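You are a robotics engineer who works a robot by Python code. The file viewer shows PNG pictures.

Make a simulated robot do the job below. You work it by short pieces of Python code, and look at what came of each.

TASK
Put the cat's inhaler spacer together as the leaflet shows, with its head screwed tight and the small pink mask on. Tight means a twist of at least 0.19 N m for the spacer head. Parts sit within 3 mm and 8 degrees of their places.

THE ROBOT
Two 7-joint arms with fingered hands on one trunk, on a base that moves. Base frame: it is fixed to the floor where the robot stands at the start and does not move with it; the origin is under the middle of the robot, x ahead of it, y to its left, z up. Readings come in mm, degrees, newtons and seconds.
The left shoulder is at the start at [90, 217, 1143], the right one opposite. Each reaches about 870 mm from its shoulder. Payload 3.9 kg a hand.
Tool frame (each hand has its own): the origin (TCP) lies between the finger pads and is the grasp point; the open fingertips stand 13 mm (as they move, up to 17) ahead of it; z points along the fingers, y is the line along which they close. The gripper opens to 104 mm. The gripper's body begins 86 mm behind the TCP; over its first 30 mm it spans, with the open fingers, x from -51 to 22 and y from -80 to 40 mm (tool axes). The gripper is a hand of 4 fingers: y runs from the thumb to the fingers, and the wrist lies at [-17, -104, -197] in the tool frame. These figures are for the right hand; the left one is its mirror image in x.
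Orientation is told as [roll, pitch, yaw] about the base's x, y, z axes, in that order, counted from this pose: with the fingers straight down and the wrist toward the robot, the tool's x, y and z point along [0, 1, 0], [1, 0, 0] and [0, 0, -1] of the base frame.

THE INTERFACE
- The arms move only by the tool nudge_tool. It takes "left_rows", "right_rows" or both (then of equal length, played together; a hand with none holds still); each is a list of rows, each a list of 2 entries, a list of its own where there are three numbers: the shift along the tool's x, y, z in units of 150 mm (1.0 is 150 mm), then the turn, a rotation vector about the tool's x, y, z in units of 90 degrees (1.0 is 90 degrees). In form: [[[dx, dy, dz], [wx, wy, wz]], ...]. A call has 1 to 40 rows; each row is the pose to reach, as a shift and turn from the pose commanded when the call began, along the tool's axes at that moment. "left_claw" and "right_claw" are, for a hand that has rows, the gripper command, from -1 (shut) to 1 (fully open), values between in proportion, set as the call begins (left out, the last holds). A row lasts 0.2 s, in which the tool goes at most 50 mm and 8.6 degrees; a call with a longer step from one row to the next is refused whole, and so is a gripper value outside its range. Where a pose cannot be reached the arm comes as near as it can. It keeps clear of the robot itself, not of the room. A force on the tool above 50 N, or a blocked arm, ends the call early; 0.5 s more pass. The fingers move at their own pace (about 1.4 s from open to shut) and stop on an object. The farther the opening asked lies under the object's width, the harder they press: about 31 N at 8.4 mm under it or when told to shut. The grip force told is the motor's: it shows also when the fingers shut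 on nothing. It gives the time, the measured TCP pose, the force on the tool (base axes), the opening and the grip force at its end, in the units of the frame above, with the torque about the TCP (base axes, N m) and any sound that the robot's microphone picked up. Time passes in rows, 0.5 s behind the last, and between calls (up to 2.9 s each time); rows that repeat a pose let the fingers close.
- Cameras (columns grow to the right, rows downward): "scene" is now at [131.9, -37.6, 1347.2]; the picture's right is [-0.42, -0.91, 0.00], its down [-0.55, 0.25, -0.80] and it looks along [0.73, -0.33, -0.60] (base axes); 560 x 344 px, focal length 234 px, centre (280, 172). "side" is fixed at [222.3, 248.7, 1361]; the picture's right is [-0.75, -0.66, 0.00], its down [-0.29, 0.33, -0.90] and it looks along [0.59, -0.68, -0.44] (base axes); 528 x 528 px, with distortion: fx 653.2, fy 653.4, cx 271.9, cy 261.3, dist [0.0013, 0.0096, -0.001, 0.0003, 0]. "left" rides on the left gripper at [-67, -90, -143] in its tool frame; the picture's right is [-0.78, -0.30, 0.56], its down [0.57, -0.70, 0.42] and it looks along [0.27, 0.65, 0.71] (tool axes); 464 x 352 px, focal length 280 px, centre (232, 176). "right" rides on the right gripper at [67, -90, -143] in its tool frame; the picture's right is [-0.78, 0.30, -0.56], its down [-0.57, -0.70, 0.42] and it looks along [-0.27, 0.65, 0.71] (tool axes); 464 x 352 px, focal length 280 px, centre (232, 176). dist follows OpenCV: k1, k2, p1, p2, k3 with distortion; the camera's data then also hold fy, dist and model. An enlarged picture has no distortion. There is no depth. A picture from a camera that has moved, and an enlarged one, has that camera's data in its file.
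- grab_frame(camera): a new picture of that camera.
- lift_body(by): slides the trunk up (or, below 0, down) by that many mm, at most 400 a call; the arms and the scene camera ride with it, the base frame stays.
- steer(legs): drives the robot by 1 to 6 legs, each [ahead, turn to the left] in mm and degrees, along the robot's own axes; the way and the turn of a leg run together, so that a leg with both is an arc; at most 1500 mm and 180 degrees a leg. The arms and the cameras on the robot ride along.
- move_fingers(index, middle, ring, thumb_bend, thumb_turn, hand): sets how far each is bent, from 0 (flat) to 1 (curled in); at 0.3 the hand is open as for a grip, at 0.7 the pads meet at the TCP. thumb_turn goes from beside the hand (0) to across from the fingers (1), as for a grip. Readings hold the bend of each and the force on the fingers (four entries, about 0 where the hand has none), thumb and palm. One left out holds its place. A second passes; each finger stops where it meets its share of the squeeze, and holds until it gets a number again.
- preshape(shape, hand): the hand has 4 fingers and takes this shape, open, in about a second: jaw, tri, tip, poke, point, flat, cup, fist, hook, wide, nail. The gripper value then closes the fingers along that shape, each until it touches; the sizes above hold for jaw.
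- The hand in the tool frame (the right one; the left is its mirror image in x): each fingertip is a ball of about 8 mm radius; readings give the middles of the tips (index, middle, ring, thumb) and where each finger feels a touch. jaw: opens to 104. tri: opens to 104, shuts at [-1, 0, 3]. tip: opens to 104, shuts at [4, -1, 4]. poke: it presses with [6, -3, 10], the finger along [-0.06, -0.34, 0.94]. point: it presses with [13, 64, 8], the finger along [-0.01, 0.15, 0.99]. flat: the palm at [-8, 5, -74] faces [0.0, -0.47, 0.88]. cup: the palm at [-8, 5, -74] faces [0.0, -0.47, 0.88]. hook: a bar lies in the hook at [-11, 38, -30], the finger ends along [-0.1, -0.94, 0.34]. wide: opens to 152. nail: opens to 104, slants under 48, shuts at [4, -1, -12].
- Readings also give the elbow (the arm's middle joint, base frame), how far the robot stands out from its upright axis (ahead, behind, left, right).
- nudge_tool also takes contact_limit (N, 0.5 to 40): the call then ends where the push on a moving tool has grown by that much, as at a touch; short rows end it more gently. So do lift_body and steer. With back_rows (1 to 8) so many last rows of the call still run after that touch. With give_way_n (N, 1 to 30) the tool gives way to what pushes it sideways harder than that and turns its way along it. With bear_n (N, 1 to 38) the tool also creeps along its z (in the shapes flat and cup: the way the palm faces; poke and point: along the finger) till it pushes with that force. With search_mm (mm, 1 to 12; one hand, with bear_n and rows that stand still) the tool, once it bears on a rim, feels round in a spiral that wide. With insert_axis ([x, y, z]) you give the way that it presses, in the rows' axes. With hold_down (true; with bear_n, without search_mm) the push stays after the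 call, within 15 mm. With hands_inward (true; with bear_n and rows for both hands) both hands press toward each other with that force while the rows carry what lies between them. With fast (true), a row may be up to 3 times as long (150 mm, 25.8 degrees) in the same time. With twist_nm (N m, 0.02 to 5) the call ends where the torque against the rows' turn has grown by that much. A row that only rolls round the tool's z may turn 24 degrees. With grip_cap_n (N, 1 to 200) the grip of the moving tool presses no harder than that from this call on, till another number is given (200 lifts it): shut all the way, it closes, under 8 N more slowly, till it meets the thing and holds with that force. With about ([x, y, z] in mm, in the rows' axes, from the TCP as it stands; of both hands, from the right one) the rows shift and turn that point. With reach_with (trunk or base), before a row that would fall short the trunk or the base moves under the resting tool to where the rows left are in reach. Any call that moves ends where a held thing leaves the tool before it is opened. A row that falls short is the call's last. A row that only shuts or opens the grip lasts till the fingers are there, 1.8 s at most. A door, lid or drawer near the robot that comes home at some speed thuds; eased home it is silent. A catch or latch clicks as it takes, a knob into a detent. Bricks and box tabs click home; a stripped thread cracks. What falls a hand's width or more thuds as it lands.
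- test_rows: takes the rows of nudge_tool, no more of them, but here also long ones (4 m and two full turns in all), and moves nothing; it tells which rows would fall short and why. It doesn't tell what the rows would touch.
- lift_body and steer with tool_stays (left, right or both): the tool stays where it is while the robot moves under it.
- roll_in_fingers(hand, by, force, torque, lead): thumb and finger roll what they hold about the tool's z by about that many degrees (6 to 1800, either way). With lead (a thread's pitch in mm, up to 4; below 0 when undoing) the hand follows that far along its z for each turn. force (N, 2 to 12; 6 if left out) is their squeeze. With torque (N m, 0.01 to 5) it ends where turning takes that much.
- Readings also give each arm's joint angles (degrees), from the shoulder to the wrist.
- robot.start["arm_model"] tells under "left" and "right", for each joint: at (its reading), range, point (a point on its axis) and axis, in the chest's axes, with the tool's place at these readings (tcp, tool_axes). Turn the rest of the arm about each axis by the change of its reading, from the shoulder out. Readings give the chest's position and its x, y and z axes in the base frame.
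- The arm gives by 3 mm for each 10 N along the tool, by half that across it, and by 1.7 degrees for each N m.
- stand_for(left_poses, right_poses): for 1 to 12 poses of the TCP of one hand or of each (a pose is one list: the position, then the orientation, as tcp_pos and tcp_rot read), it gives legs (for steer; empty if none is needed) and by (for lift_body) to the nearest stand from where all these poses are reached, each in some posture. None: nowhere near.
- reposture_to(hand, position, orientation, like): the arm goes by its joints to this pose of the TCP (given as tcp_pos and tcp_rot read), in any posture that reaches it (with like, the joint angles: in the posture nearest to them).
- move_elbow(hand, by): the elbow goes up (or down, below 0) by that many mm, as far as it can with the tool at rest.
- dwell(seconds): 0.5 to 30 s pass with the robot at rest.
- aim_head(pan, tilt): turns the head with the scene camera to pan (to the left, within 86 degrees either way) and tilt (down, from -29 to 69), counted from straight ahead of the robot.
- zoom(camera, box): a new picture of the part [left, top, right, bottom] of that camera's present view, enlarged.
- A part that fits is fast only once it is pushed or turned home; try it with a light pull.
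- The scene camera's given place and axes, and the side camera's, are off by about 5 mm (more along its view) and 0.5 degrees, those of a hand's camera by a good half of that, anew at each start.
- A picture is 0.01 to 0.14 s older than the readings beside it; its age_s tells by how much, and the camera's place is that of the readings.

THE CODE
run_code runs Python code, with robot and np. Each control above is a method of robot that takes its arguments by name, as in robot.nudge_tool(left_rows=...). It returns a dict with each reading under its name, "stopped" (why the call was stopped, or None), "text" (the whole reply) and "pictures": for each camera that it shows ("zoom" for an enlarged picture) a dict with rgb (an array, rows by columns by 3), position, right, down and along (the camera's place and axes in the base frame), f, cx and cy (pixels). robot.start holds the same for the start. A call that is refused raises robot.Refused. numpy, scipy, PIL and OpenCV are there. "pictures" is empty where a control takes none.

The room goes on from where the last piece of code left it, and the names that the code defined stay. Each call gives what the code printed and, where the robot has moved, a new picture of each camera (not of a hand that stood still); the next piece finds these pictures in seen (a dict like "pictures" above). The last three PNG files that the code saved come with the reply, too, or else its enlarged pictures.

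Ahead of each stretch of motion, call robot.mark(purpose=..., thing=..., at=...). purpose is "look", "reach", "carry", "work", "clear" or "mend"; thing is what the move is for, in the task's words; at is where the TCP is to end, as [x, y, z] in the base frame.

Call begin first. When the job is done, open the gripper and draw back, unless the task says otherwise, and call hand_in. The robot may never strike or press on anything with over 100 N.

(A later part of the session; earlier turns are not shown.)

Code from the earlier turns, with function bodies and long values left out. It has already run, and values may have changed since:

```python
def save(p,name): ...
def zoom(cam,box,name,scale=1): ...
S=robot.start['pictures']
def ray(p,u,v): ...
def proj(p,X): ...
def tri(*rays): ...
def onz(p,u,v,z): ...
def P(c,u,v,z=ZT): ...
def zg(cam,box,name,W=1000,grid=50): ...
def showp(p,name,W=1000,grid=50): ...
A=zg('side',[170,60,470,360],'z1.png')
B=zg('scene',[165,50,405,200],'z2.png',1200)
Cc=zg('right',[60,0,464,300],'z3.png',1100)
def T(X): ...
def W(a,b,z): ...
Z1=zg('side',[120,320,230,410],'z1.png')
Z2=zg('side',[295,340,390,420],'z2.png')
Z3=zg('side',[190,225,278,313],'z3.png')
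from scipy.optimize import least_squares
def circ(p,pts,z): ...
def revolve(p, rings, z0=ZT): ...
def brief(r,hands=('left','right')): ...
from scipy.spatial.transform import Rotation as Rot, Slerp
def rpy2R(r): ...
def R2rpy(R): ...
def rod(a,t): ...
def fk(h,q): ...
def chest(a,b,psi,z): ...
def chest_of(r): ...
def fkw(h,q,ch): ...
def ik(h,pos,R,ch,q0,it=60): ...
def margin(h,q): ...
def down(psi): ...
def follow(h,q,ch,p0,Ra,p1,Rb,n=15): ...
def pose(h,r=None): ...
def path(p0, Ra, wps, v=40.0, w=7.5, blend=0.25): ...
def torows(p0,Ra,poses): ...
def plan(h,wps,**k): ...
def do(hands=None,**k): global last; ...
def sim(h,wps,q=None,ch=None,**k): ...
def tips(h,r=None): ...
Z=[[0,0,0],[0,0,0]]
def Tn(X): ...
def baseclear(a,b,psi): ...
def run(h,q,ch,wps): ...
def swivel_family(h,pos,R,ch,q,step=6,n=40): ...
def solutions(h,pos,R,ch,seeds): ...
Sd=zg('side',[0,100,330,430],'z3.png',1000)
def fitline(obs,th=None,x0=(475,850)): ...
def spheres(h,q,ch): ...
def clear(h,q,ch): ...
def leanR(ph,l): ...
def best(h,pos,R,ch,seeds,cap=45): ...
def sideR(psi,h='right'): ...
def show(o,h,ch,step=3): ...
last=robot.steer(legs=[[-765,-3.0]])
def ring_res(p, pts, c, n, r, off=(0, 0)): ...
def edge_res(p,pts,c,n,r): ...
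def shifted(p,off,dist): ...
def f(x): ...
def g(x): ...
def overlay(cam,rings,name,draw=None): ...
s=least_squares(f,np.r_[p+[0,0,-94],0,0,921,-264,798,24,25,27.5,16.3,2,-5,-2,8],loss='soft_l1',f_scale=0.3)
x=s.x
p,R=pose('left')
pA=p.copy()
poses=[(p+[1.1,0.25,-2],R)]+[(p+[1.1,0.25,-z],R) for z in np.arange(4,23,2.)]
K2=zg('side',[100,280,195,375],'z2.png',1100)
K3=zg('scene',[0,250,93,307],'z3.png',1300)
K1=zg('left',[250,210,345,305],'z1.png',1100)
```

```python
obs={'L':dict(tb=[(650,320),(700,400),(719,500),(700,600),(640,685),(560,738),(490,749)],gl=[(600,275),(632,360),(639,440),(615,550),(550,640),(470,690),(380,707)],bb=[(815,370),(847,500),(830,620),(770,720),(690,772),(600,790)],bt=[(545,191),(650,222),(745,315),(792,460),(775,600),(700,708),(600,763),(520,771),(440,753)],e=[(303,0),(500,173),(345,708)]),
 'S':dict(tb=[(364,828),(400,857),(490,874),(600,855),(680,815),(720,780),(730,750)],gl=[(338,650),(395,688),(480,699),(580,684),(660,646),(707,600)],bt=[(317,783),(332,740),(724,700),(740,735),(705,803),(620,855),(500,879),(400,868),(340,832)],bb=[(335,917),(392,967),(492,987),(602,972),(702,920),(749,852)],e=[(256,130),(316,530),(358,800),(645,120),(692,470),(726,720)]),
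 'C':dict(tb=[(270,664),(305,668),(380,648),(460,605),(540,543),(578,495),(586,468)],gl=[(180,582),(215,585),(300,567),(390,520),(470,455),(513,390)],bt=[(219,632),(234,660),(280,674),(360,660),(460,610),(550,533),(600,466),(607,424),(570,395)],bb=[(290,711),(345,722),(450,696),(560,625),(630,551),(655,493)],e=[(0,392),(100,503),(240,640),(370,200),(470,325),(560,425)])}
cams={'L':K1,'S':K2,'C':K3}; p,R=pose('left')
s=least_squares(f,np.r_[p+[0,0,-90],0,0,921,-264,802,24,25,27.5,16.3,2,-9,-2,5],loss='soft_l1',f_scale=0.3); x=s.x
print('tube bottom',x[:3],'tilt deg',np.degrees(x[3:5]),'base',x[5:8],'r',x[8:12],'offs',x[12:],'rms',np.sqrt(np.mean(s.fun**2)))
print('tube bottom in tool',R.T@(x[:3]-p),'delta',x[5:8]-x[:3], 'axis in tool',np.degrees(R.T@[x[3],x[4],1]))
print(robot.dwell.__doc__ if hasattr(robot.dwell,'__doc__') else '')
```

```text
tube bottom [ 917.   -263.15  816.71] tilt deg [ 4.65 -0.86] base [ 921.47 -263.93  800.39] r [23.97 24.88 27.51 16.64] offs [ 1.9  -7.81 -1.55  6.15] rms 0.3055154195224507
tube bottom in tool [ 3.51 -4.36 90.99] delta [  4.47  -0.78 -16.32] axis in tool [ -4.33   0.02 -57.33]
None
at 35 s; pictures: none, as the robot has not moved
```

```python
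robot.mark(purpose='mend',thing='tube caught on the rim of the base',at=[920,-260,903])
p,R=pose('left'); n=np.array([x[3],x[4],1]); n/=np.linalg.norm(n); u=np.array([x[3],x[4],0]); u/=np.linalg.norm(u)
rv=np.cross(n,[0,0,1.]); low=x[:3]+24*u-[0,0,2]
d=np.array([4.47,-0.78,0])*1.22
poses=[(p+[0,0,1.2],R),(p+d*0.4+[0,0,1.2],R),(p+d*0.8+[0,0,0.8],R),(p+d+[0,0,0.2],R)]
for s_ in (0.25,0.5,0.75,1.0):
    dR=Rot.from_rotvec(rv*s_).as_matrix(); poses.append((low+d+dR@(p-low)+[0,0,-1.5*s_],dR@R))
pA=p.copy()
do(left_rows=torows(p,R,poses),contact_limit=6)
print(pose('left')[0]-pA,poses[-1][0]-pA,last['left_fingertips'])
K2=zg('side',[100,280,195,375],'z2.png',1100)
K3=zg('scene',[0,250,93,307],'z3.png',1300)
K1=zg('left',[250,210,345,305],'z1.png',1100)
```

```text
t 36.9 stopped stopped in row 8 (left hand): the force on the tool changed by as much as was asked; the commanded pose now lies on the row's line, as far along as the tool got robot [117.1, -303.3, -70.3] T [-347.46 -179.71] psi 93.0 chest z 1182.0
left tcp [921.7, -260.6, 906.1] T [411.29  91.4  906.1 ] rot [-2.4, -0.3, 83.0] F [0.5, 0.3, -0.2] M [0.02, 0.0, 0.01] w 36.0 g 19.6 ff [9.2, 10.1, 0.0, 0.0, 18.5, 0.1]
   q [35.3, 110.6, -80.5, 63.3, -85.6, 77.1, -60.1] elbow T [ 146.78  -64.56 1266.5 ]
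  >> left joints allow a turn about the tool's z of: [80.0, -50.0]
  >> stopped in row 8 (left hand): the force on the tool changed by as much as was asked; the commanded pose now lies on the row's line, as far along as the tool got
[ 0.1 -0.8 -1.6] [-2.    0.43 -3.47] [[-9.2, 26.5, 4.1], [11.1, 23.6, 3.7], [29.9, -3.6, -63.3], [0.9, -29.7, 3.1]]
at 37 s; pictures: scene, side, z2.png, z3.png, z1.png
```

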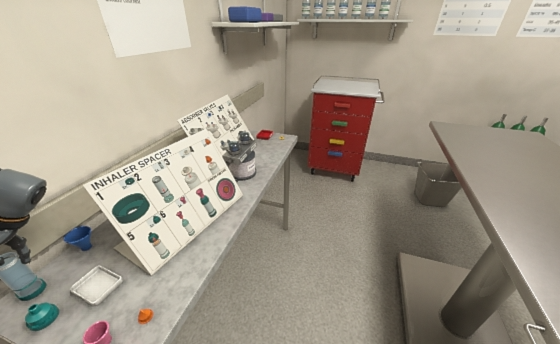

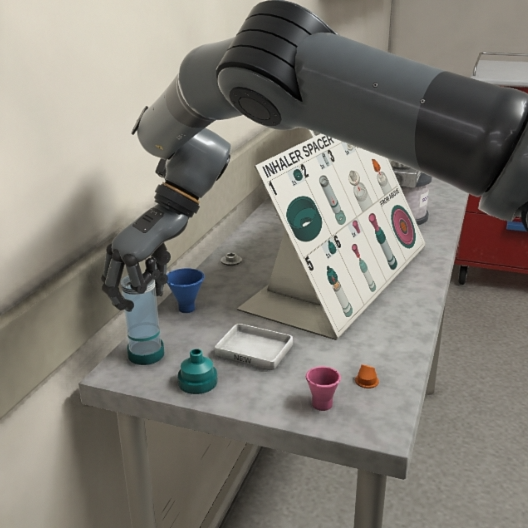

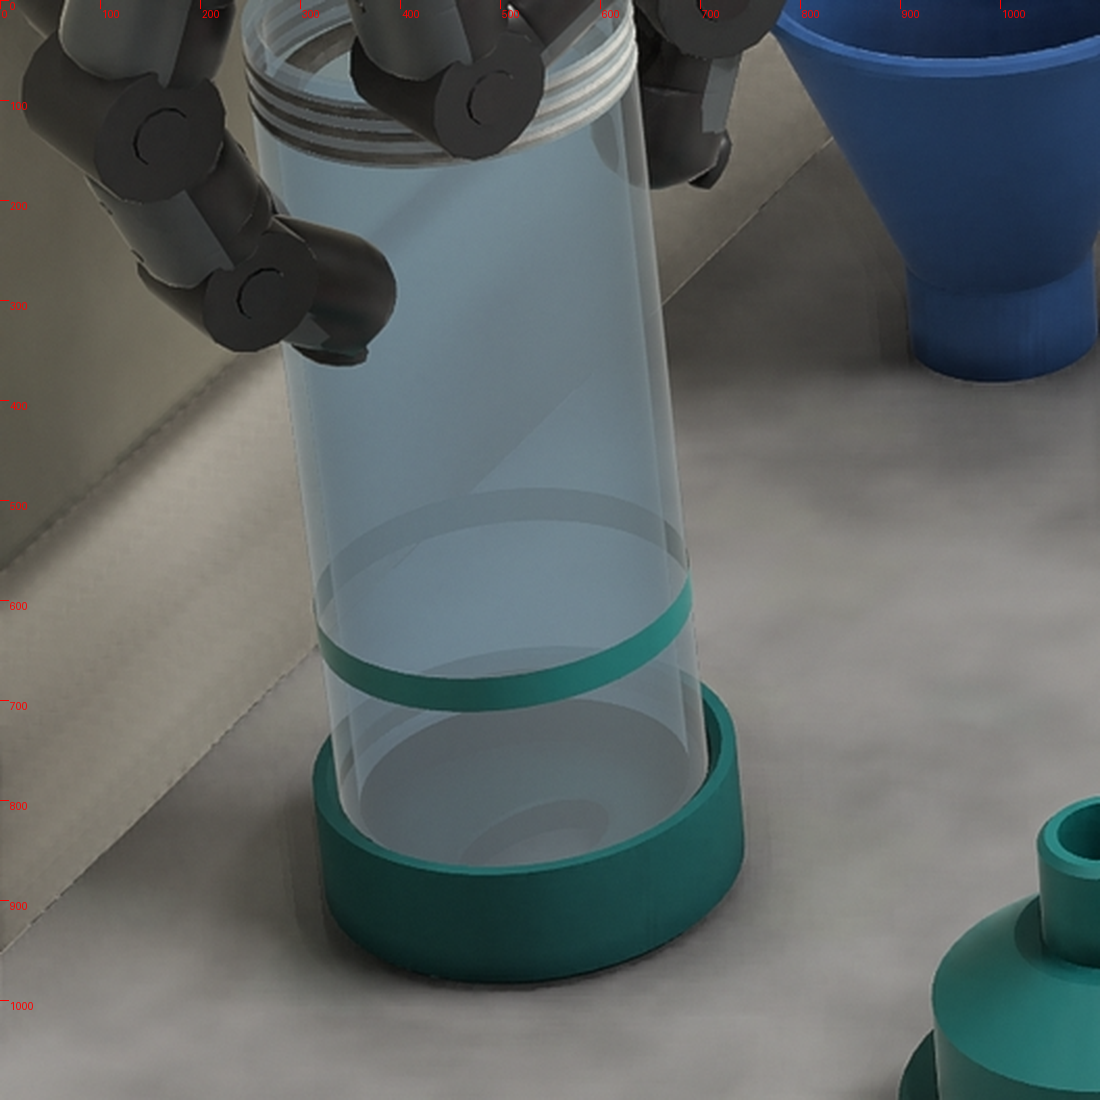

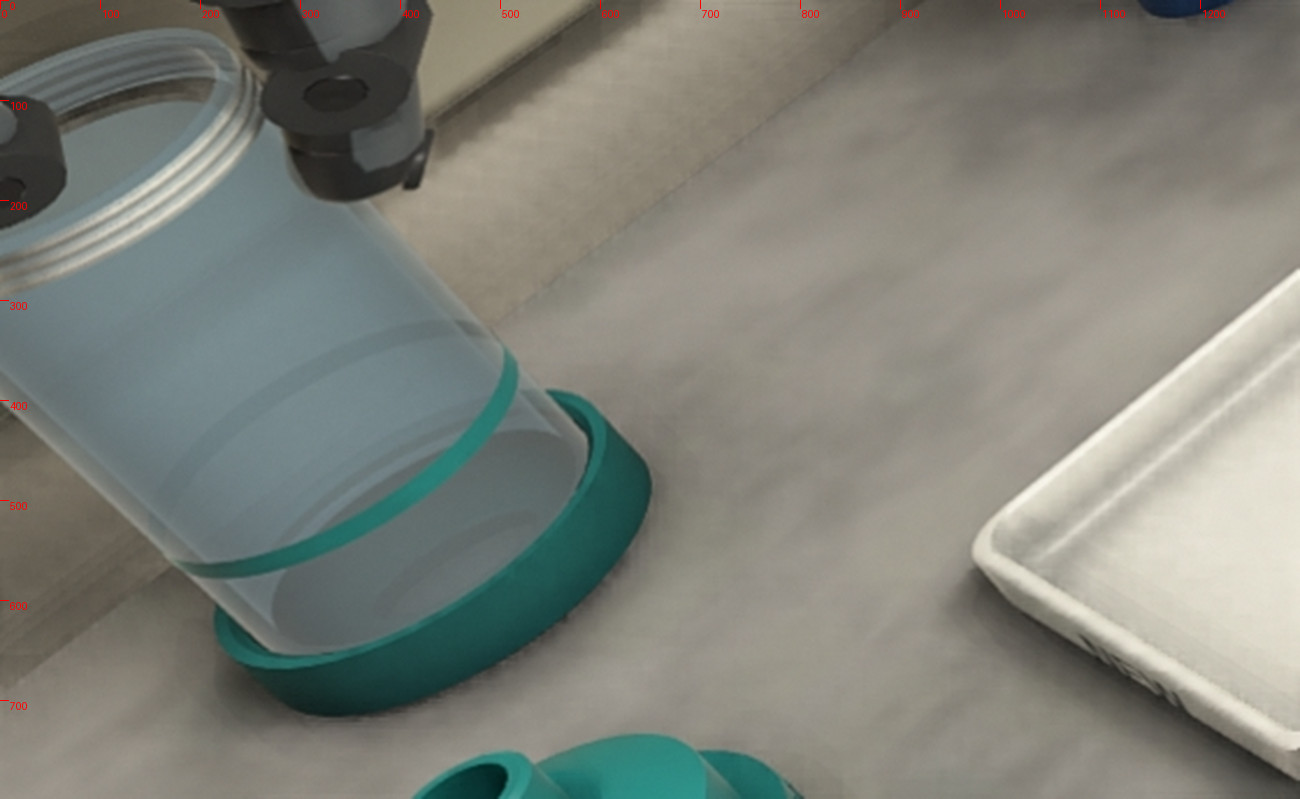

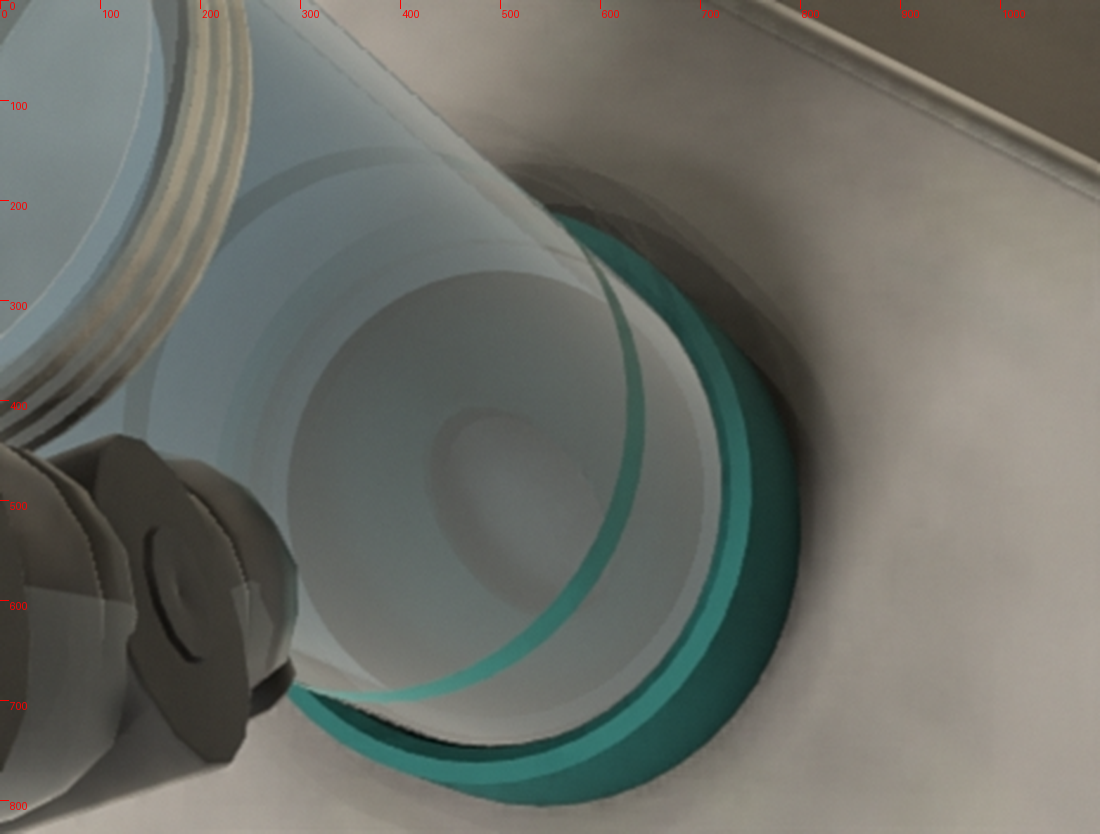

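```python
obs={'L':dict(tb=[(650,310),(700,385),(722,490),(705,590),(645,680),(565,735),(490,746)],gl=[(600,265),(636,350),(645,430),(622,540),(558,632),(475,684),(385,703)],bb=[(770,385),(801,520),(783,635),(720,735),(640,788),(545,806)],bt=[(560,213),(650,265),(720,350),(752,490),(735,610),(665,715),(560,773),(480,783),(380,758),(310,708)],e=[(310,0),(500,173),(310,690)]),
 'S':dict(tb=[],gl=[(322,655),(380,697),(470,712),(570,699),(650,660),(692,612)],bt=[(313,780),(330,738),(720,697),(736,730),(703,798),(620,850),(500,874),(400,864),(338,828)],bb=[(331,913),(388,963),(488,982),(598,968),(698,916),(744,848)],e=[(258,150),(306,540),(338,790),(641,130),(678,470),(706,740)]),
 'C':dict(tb=[],gl=[(190,577),(220,579),(305,561),(395,513),(475,448),(518,382)],bt=[(214,625),(230,655),(278,669),(358,655),(458,605),(548,528),(598,460),(604,418),(566,390)],bb=[(288,705),(343,716),(448,690),(558,619),(628,545),(651,487)],e=[(0,400),(100,497),(250,632),(380,205),(480,322),(570,425)])}
cams={'L':K1,'S':K2,'C':K3}; p,R=pose('left')
s=least_squares(f,np.r_[p+[0,0,-90],0,0,921,-264,802,24,25,27.5,16.3,2,-9,-2,5],loss='soft_l1',f_scale=0.3); x=s.x
print('tube bottom',x[:3],'tilt deg',np.degrees(x[3:5]),'base',x[5:8],'r',x[8:12],'offs',x[12:],'rms',np.sqrt(np.mean(s.fun**2)))
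print('tube bottom in tool',R.T@(x[:3]-p),'delta',x[5:8]-x[:3], 'axis in tool',np.degrees(R.T@[x[3],x[4],1]))
```

```text
tube bottom [ 922.57 -262.72  814.96] tilt deg [ 1.56 -0.35] base [ 922.83 -263.05  801.13] r [23.99 24.71 27.44 16.57] offs [ 0.78 -8.1  -2.78  6.4 ] rms 0.26254451546132107
tube bottom in tool [ 2.7  -2.47 91.1 ] delta [  0.26  -0.33 -13.83] axis in tool [ -3.98   0.14 -57.18]
at 37 s; pictures: none, as the robot has not moved
```

```python
robot.mark(purpose='work',thing='press the tube into the base',at=[919.5,-260,896])
p,R=pose('left'); n=np.array([x[3],x[4],1]); n/=np.linalg.norm(n); rv=np.cross(n,[0,0,1.]); c=x[:3].copy()
poses=[]
for i,z in enumerate([0.5,1.5,3,5,7,9,11,13,15,17,19,21]):
    dR=Rot.from_rotvec(rv*min(1,(i+1)/3)).as_matrix(); poses.append((c+dR@(p-c)+[0,0,-z],dR@R))
pA=p.copy()
do(left_rows=torows(p,R,poses),contact_limit=22,left_claw=-1,grip_cap_n=27)
print(pose('left')[0]-pA,last['left_fingertips'])
K2=zg('side',[100,280,195,375],'z2.png',1100)
K3=zg('scene',[0,250,93,307],'z3.png',1300)
```

```text
t 39.6 stopped None robot [117.1, -303.3, -70.3] T [-347.46 -179.71] psi 93.0 chest z 1183.9
left tcp [919.6, -261.4, 895.8] T [409.04  91.33 895.8 ] rot [-4.9, -0.1, 83.0] F [1.0, -1.0, 19.4] M [0.0, -0.04, 0.0] w 34.8 g 27.5 ff [14.6, 14.2, 0.1, 0.0, 28.1, 0.1]
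   q [34.1, 110.3, -81.0, 64.8, -85.9, 73.7, -56.9] elbow T [ 149.84  -63.82 1262.3 ]
  >> left joints allow a turn about the tool's z of: [80.0, -60.0]
  >> heard: snap
[ -2.1  -0.8 -10.3] [[-9.2, 26.5, 4.1], [11.6, 23.1, 2.9], [29.9, -3.6, -63.3], [-1.7, -29.4, 3.0]]
at 40 s; pictures: scene, right, left, side, z2.png, z3.png
```

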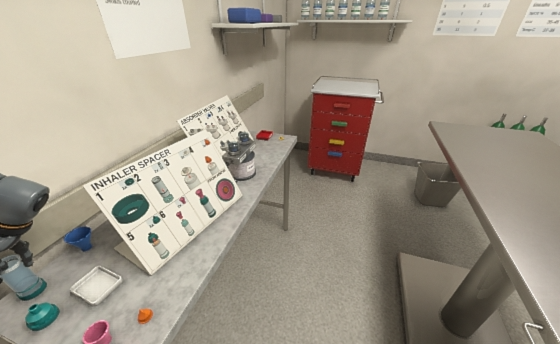

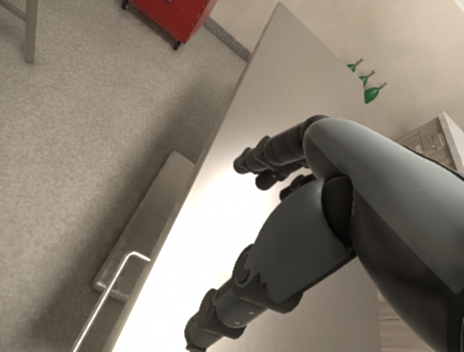

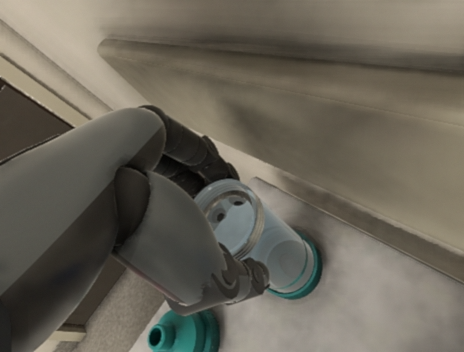

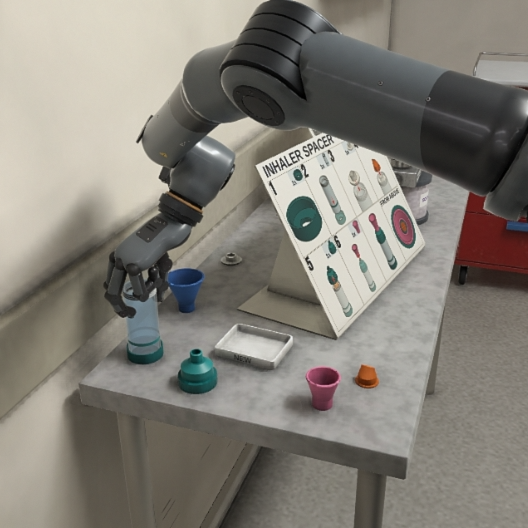

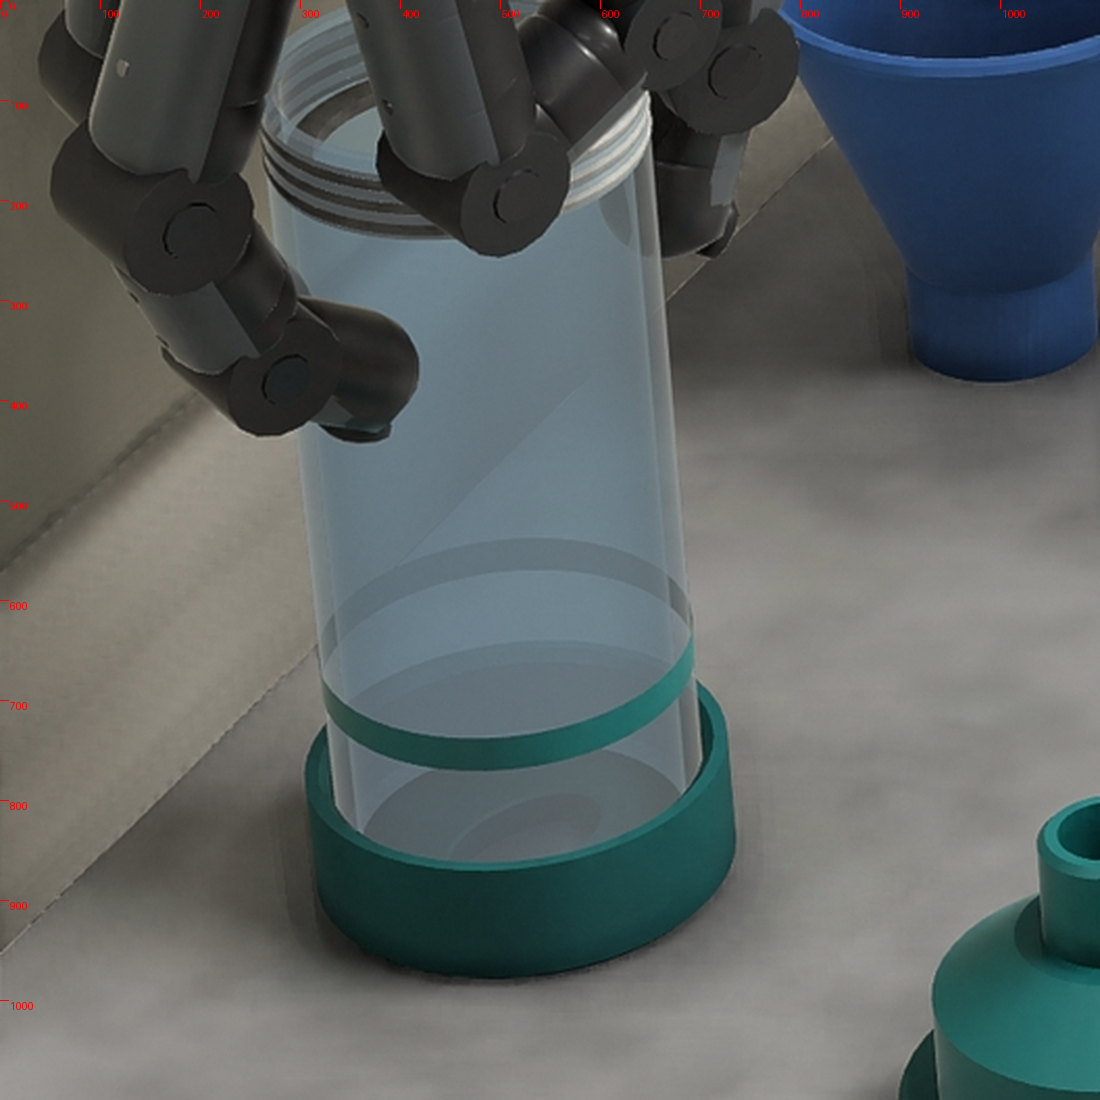

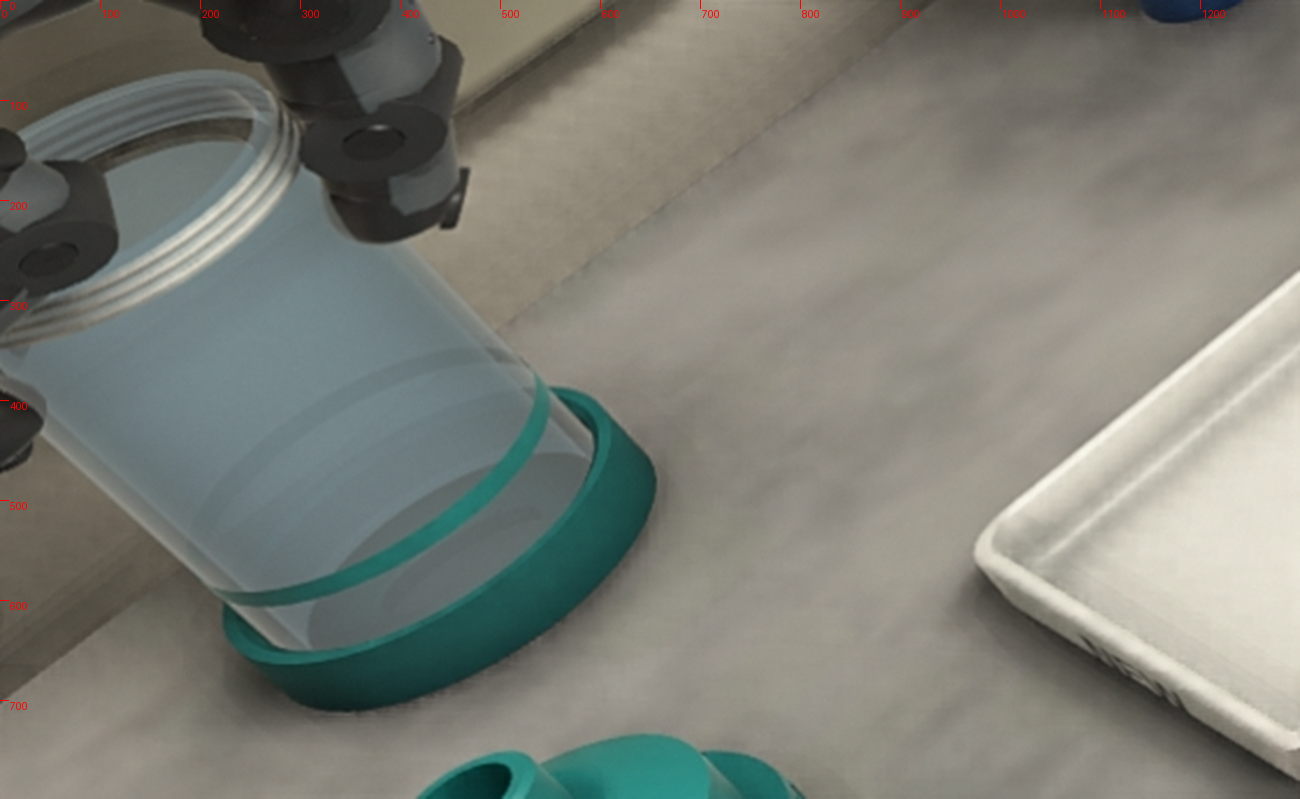

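```python
CMD={'left':poses[-1]}
ZT=801.
def SS(p): return shifted(p,(1.6,-8.2),0)
base=revolve(SS(Z1),[[(77,440),(110,478),(210,499),(300,486),(380,445),(404,400)],[(66,338),(120,270),(255,236),(360,255),(398,302),(350,378),(210,416),(110,400)]],ZT)
head=revolve(SS(Z1),[[(527,680),(580,738),(690,764),(800,745),(870,697),(887,650)],[(526,595),(580,660),(700,686),(810,662),(884,575),(850,515)],[(551,505),(600,568),(700,585),(800,556),(846,490),(810,438)],[(633,385),(660,412),(700,417),(749,382),(700,353)],[(649,381),(690,403),(733,378),(695,358)]],ZT)
pink=revolve(SS(Z2),[[(180,765),(220,808),(290,823),(360,805),(393,765)],[(112,462),(170,385),(295,353),(420,385),(482,468),(430,545),(300,572),(170,540)],[(181,668),(230,715),(300,727),(360,712),(396,675)]],ZT)
orange=revolve(SS(Z2),[[(633,510),(680,565),(770,587),(850,565),(882,520)],[(661,440),(700,485),(780,499),(835,487),(861,452)],[(632,497),(680,554),(770,576),(850,554),(882,510)]],ZT)
seat=revolve(SS(Z3),[[(351,412),(390,447),(470,458),(550,445),(589,412)],[(349,395),(390,432),(470,443),(550,430),(589,395),(545,353),(395,355)],[(405,347),(430,366),(470,372),(510,365),(531,347),(470,317)],[(421,340),(467,359),(513,340),(467,322)]],ZT)
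for nm,o in dict(base=base,head=head,pink=pink,orange=orange,seat=seat).items(): print(nm,o,T(list(o['c'])+[0])[:2])
Sd2=SS(Sd)
print('tray',[T(onz(Sd2,*uv,ZT+14))[:2] for uv in [(648,750),(720,677),(887,717),(830,795)]])
print('blue',T(onz(Sd2,566,632,ZT)),'corner',T(onz(Sd2,240,858,ZT)),'back edge',[T(onz(SS(Z3),*uv,ZT))[:2] for uv in [(60,497),(365,200),(565,0)]])
print('stand',T(onz(Sd2,718,632,ZT+3)),'front corner',T(onz(SS(S['side']),407,459,ZT)))
La=showp(seen['left'],'z1.png',1160)
```

```text
base {'c': array([ 921.86, -263.94]), 'd': array([55.45, 55.3 ]), 'h': array([ 0.  , 16.31]), 'res': 0.36} [410.15  94.54]
head {'c': array([ 810.79, -267.93]), 'd': array([57.11, 55.77, 45.94, 17.79, 12.71]), 'h': array([ 0.  , 14.24, 29.61, 50.83, 51.64]), 'res': 0.75} [306.14  55.36]
pink {'c': array([ 645.01, -344.81]), 'd': array([28.05, 46.97, 28.16]), 'h': array([ 0.  , 46.41, 15.35]), 'res': 0.91} [123.53  62.31]
orange {'c': array([ 628.17, -429.48]), 'd': array([33.95, 27.26, 33.94]), 'h': array([ 0.  , 11.67,  1.8 ]), 'res': 0.4} [ 75.33 133.92]
seat {'c': array([1054.99, -588.11]), 'd': array([42.13, 41.52, 22.32, 15.65]), 'h': array([ 0.  ,  2.65, 11.98, 12.74]), 'res': 0.5} [407.86 444.97]
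tray [array([310.19, 125.42]), array([301.06, 202.73]), array([204.69, 192.79]), array([210.84, 116.78])]
blue [410.98 242.61 801.  ] corner [466.82  -1.35 801.  ] back edge [array([461.47, 389.4 ]), array([458.92, 521.01]), array([457.95, 623.16])]
stand [326.5  265.09 804.  ] front corner [ -1.78  -8.04 801.  ]
at 40 s; pictures: z1.png
```

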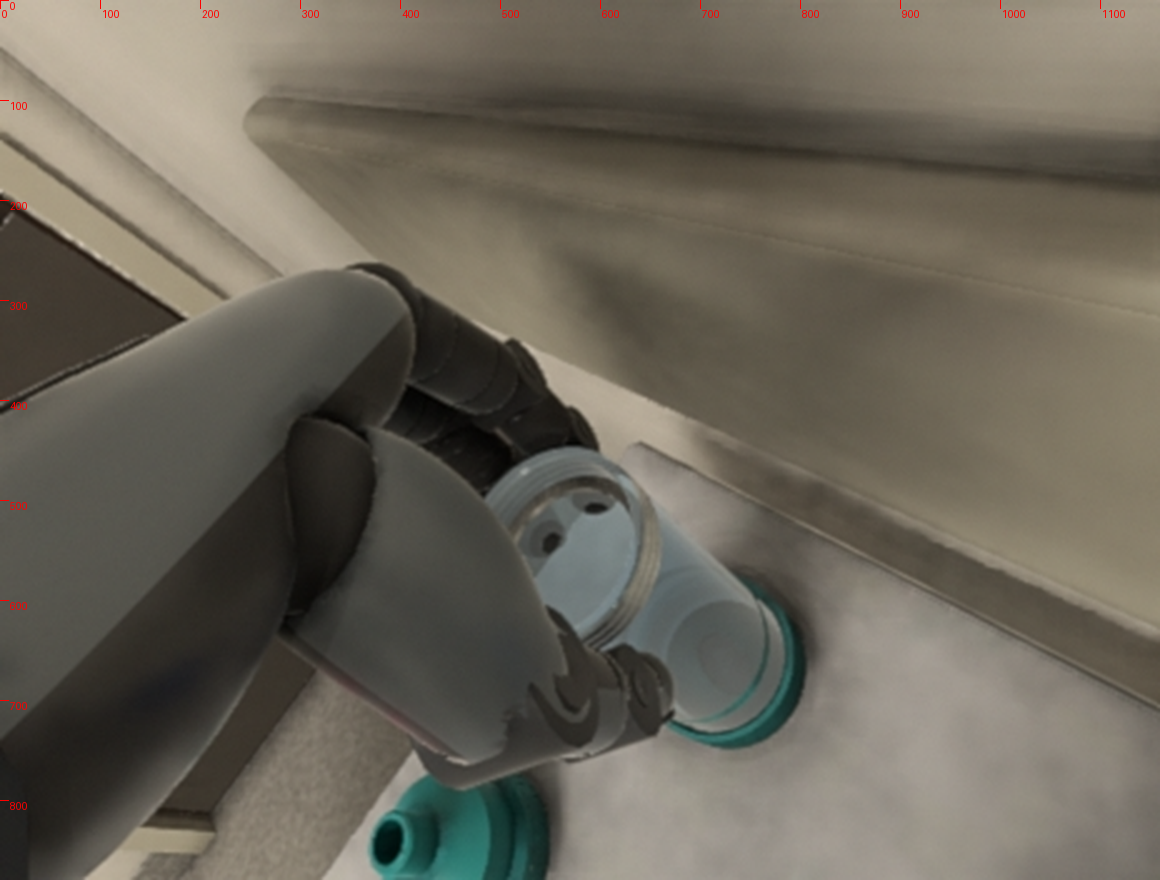

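```python
print('back edge',fitline([(Sd2,[(240,858),(465,638),(810,300)]),(La,[(640,443),(900,570),(1159,712)])],th=21.9))
print('rail low',fitline([(Sd2,[(0,965),(400,607),(790,255)]),(La,[(560,360),(800,468),(1159,637)])],th=21.9))
print('rail top front',fitline([(Sd2,[(0,693),(400,405),(740,165)]),(La,[(300,147),(700,228),(1159,316)])],th=21.9))
print('rail top back',fitline([(Sd2,[(0,655),(400,365),(740,132)]),(La,[(280,98),(700,138),(1159,184)])],th=21.9))
e1=np.array([np.cos(np.radians(21.9)),np.sin(np.radians(21.9)),0])
print('seat',(np.r_[seat['c'],0]-W(0,300,0))@e1,'base',(np.r_[base['c'],0]-W(0,300,0))@e1)
B2=shifted(B,(0,0),0)
for nm,rs in {'leaf top near':[ray(SS(A),287,351),ray(Cc,714,218)],'leaf bot near':[ray(SS(A),558,928),ray(Cc,458,553)]}.items():
    X,e=tri(*rs); print(nm,T(X),e)
print(T(onz(SS(A),558,928,804)),T(onz(SS(A),852,616,804)))
for z in (1060,1070,1080): print(z,T(onz(SS(A),287,351,z)),T(onz(SS(A),657,173,z)))
```

```text
back edge (array([467.26, 794.09]), array([ 1.16,  0.32, -1.52,  0.43,  1.4 , -1.78]))
rail low (array([471.13, 844.89]), array([ 1.49, -0.11, -1.46,  1.42,  0.46, -1.81]))
rail top front (array([476.37, 949.46]), array([ 3.58,  1.31, -5.12,  0.64, -0.32, -0.08]))
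rail top back (array([487.02, 961.83]), array([-0.57,  2.11, -1.8 ,  1.48, -0.2 , -1.02]))
seat 409.84555712709283 base 407.240071059663
leaf top near [ 286.64  261.25 1062.43] [2.7, 2.7]
leaf bot near [140.47 226.91 803.85] [0.0, 0.0]
[140.39 226.64 804.  ] [ 47.76 637.27 804.  ]
1060 [ 292.76  276.75 1060.  ] [ 197.33  687.94 1060.  ]
1070 [ 282.04  246.88 1070.  ] [ 189.7   644.74 1070.  ]
1080 [ 271.33  217.01 1080.  ] [ 182.08  601.53 1080.  ]
at 40 s; pictures: none, as the robot has not moved
```

```python
def planc(h,wps,**k):
    p0,Ra=CMD[h]; ps=path(p0,Ra,wps,**k); return torows(p0,Ra,ps),ps[-1]
WS=W(376,128,0)
p,R=pose('left'); Rc=CMD['left'][1]; bx=np.array([923.6,-262.3,0])   # foot's place now
d=WS-bx; pc=CMD['left'][0]; z0=897.0
robot.mark(purpose='carry',thing='tube with its base to the work spot',at=[float(v) for v in np.r_[(pc+d)[:2],z0]])
rows,end=planc('left',[(np.r_[pc[:2],z0+14],Rc),(np.r_[(pc+d)[:2],z0+14],Rc),(np.r_[(pc+d)[:2],z0+6],Rc)],v=14,blend=0.15)
do(left_rows=rows,grip_cap_n=18); CMD['left']=end
K2=zg('side',[110,240,250,380],'z2.png',1100)
K1=zg('left',[250,210,345,305],'z1.png',900)
```

```text
t 41.5 stopped None robot [117.1, -303.3, -70.3] T [-347.46 -179.71] psi 93.0 chest z 1183.0
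left tcp [899.9, -306.2, 900.9] T [373.58 125.05 900.9 ] rot [-4.1, -0.1, 82.8] F [-0.7, 0.1, 0.0] M [-0.04, -0.04, -0.03] w 35.8 g 18.0 ff [9.1, 8.5, 0.1, 0.0, 16.9, 0.1]
   q [36.6, 109.8, -76.5, 69.7, -89.9, 80.3, -51.6] elbow T [ 148.71  -58.55 1264.1 ]
  >> left joints allow a turn about the tool's z of: [90.0, -80.0]
at 42 s; pictures: scene, right, left, side, z2.png, z1.png
```

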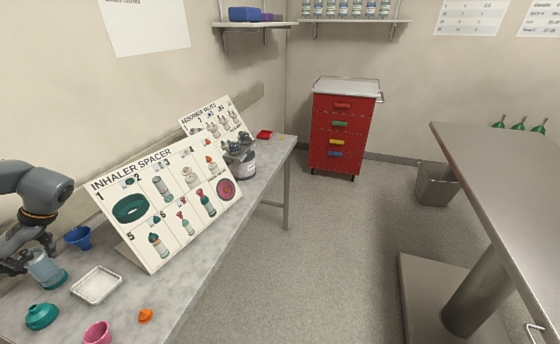

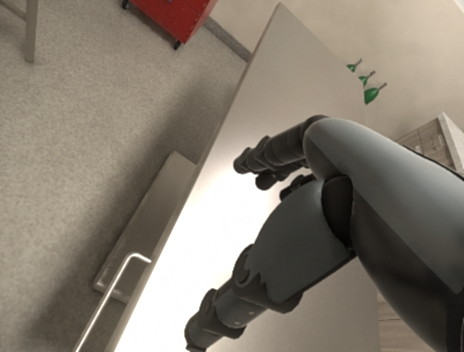

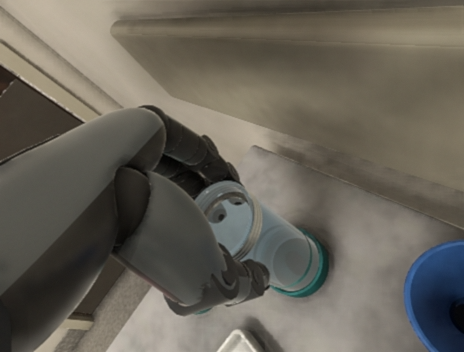

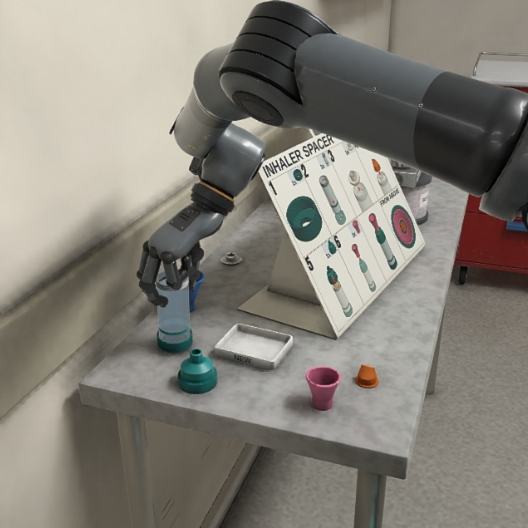

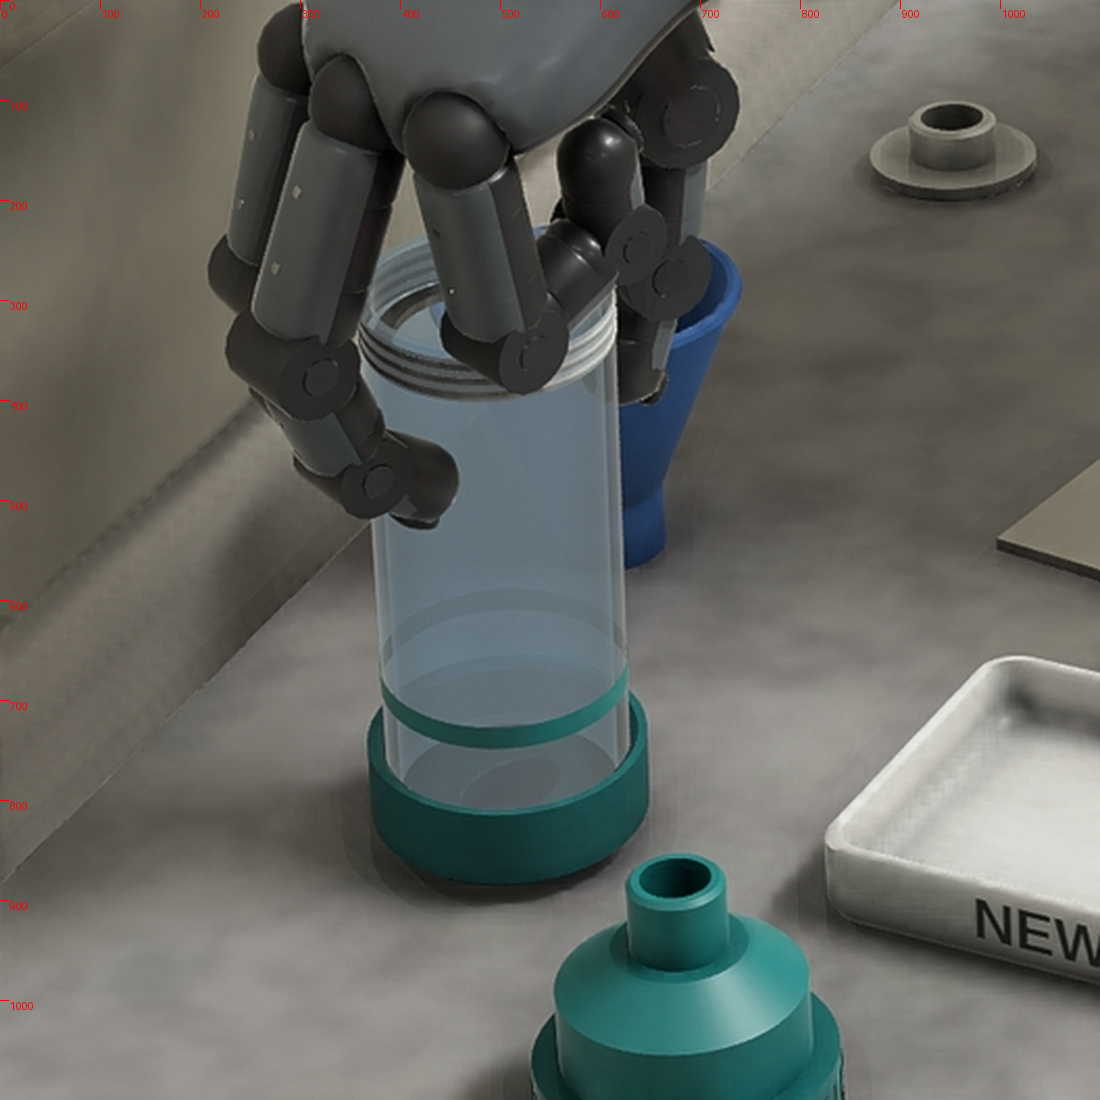

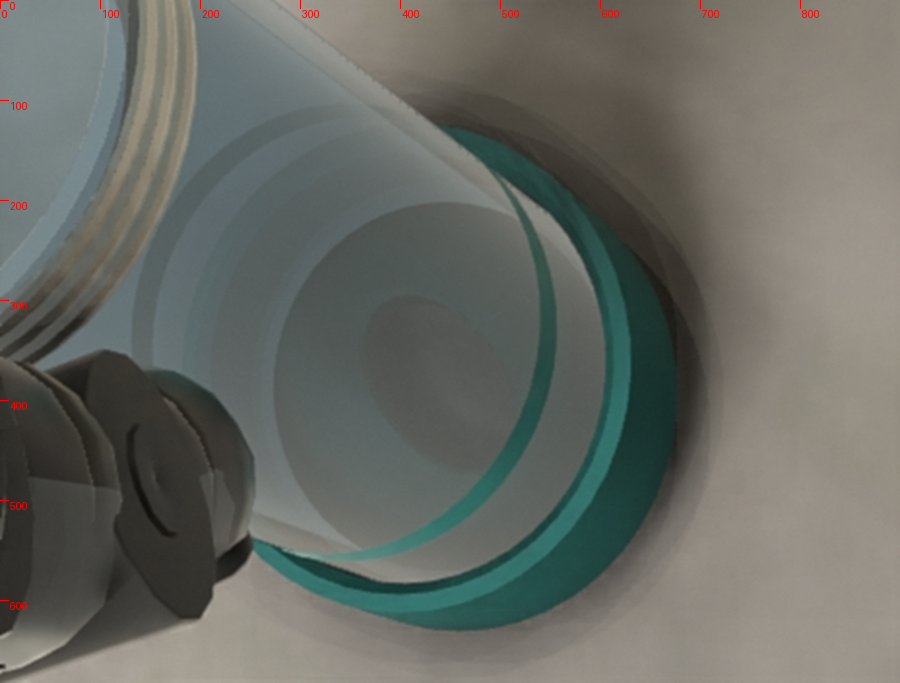

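```python
v=proj(SS(K2),[WS+[0,0,900],WS+[0,0,830]]); print('vertical slope',(v[1,0]-v[0,0])/(v[1,1]-v[0,1]))
pc,Rc=CMD['left']; R2=rpy2R([-2.3,-0.1,82.8])
poses=[(pc+[0,0,-2],Rc@Rot.from_rotvec(Rot.from_matrix(Rc.T@R2).as_rotvec()*0.5).as_matrix())]+[(pc+[0,0,-z],R2) for z in (3.5,5,6.5,8,9.5,11)]
do(left_rows=torows(pc,Rc,poses),contact_limit=3)
K2=zg('side',[110,240,250,380],'z2.png',900)
```

```text
vertical slope 0.07579482477734233
t 43.1 stopped stopped in row 5 (left hand): the force on the tool changed by as much as was asked; the commanded pose now lies on the row's line, as far along as the tool got robot [117.1, -303.3, -70.3] T [-347.46 -179.71] psi 93.0 chest z 1183.0
left tcp [900.1, -306.4, 897.1] T [373.69 125.32 897.1 ] rot [-2.8, -0.2, 82.4] F [-0.7, -0.2, 0.1] M [-0.01, 0.0, 0.01] w 37.0 g 18.2 ff [9.1, 8.7, 0.0, 0.1, 17.1, 0.1]
   q [36.4, 108.8, -76.5, 68.1, -89.4, 80.7, -53.6] elbow T [ 148.52  -55.48 1259.7 ]
  >> left joints allow a turn about the tool's z of: [80.0, -70.0]
  >> stopped in row 5 (left hand): the force on the tool changed by as much as was asked; the commanded pose now lies on the row's line, as far along as the tool got
at 43 s; pictures: scene, left, side, z2.png
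```

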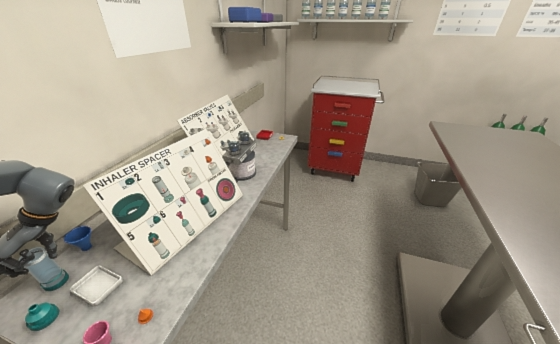

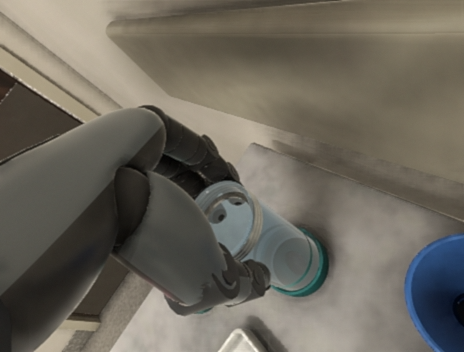

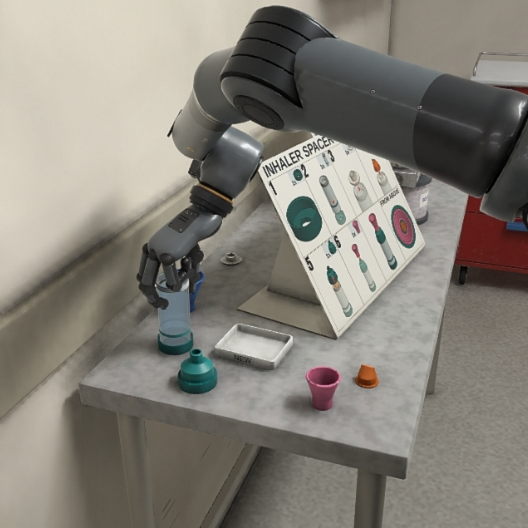

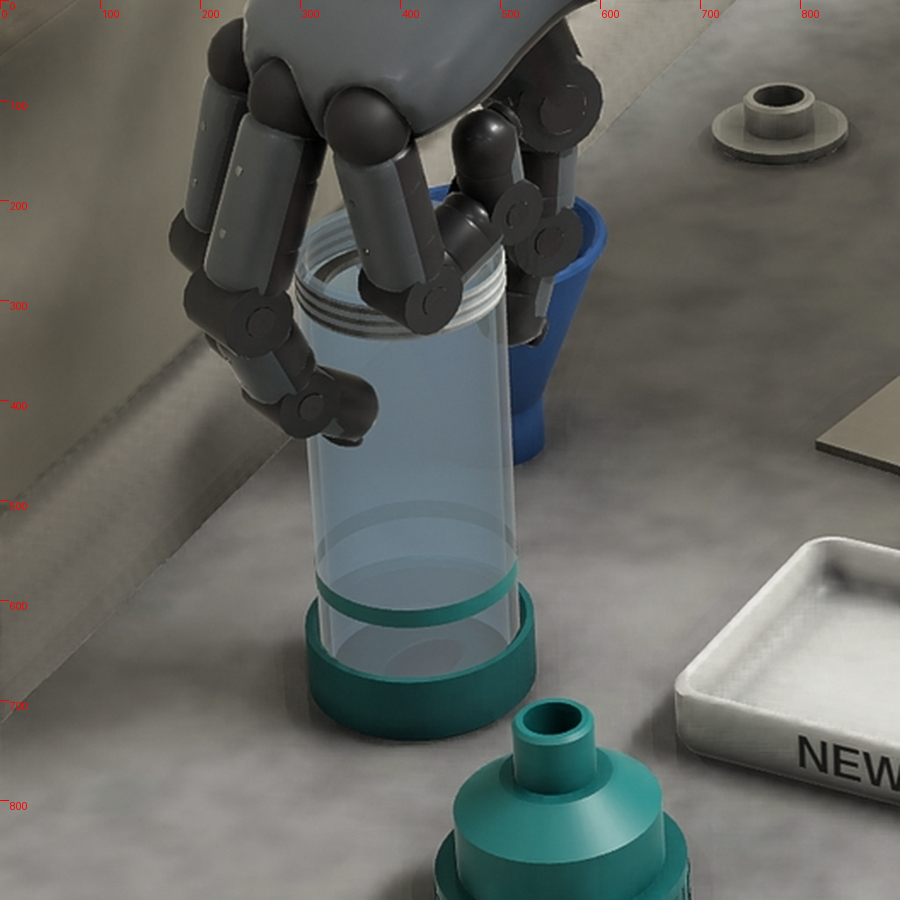

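```python
robot.mark(purpose='clear',thing='spacer tube',at=[float(v) for v in W(130,130,1080)])
p,R=pose('left')
do(left_rows=[Z],left_claw=0.45,grip_cap_n=200)
K1=zg('left',[190,160,370,330],'z1.png',1100); K1a=K1
wps=[(p+[0,0,55],R),(W(330,128,1010),down(-52)),(W(130,130,1080),down(-15))]
o=sim('left',wps); show(o,'left',chest_of(last))
do(left_rows=plan('left',wps,blend=0.2))
K2=zg('side',[125,255,230,365],'z2.png',1100)
K3=zg('scene',[0,240,93,305],'z3.png',1300)
```

```text
t 44.5 stopped None robot [117.1, -303.3, -70.3] T [-347.46 -179.71] psi 93.0 chest z 1183.0
left tcp [900.6, -306.0, 896.6] T [374.3  125.14 896.6 ] rot [-2.8, -0.2, 82.4] F [0.3, -0.3, -0.5] M [-0.01, 0.0, -0.01] w 74.9 g 0.0 ff [0.0, 0.1, 0.0, 0.1, 0.0, 0.1]
   q [36.3, 108.9, -76.5, 68.4, -89.3, 80.5, -53.5] elbow T [ 148.26  -57.22 1262.  ]
  >> left joints allow a turn about the tool's z of: [80.0, -70.0]
[ 37. 110. -76.  69. -89.  81. -54.] 0.0 m 34 elbow [ 147.  -59. 1265.] wrist [ 298.  201. 1101.] (139, 57, 24)
[ 41. 121. -70.  81. -91.  90. -59.] 0.0 m 25 elbow [ 132.  -95. 1310.] wrist [ 260.  200. 1192.] (177, 108, 81)
[ 46. 135. -65. 107. -91.  90. -62.] 0.0 m 12 elbow [ 101. -146. 1352.] wrist [ 142.  175. 1239.] (295, 201, 129)
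[ 52. 144. -57. 126. -89.  91. -67.] 0.0 m 3 elbow [  78. -183. 1365.] wrist [  34.  144. 1273.] (351, 296, 170)
[ 53. 144. -56. 127. -89.  92. -67.] 0.0 m 3 elbow [  77. -186. 1365.] wrist [  25.  141. 1277.] (352, 305, 175)
t 47.2 stopped None robot [117.1, -303.3, -70.3] T [-347.46 -179.71] psi 93.0 chest z 1183.1
left tcp [676.4, -404.7, 1081.0] T [ 129.38  129.67 1081.  ] rot [0.3, -0.1, 37.9] F [-0.6, -0.4, -0.1] M [0.0, 0.01, -0.03] w 75.3 g 0.0 ff [0.1, 0.0, 0.0, 0.1, 0.0, 0.0]
   q [56.6, 142.7, -58.7, 127.4, -90.1, 94.3, -67.1] elbow T [  86.24 -183.1  1356.  ]
  >> left joints allow a turn about the tool's z of: [10.0, -190.0]
at 47 s; pictures: scene, left, side, z1.png, z2.png, z3.png
```

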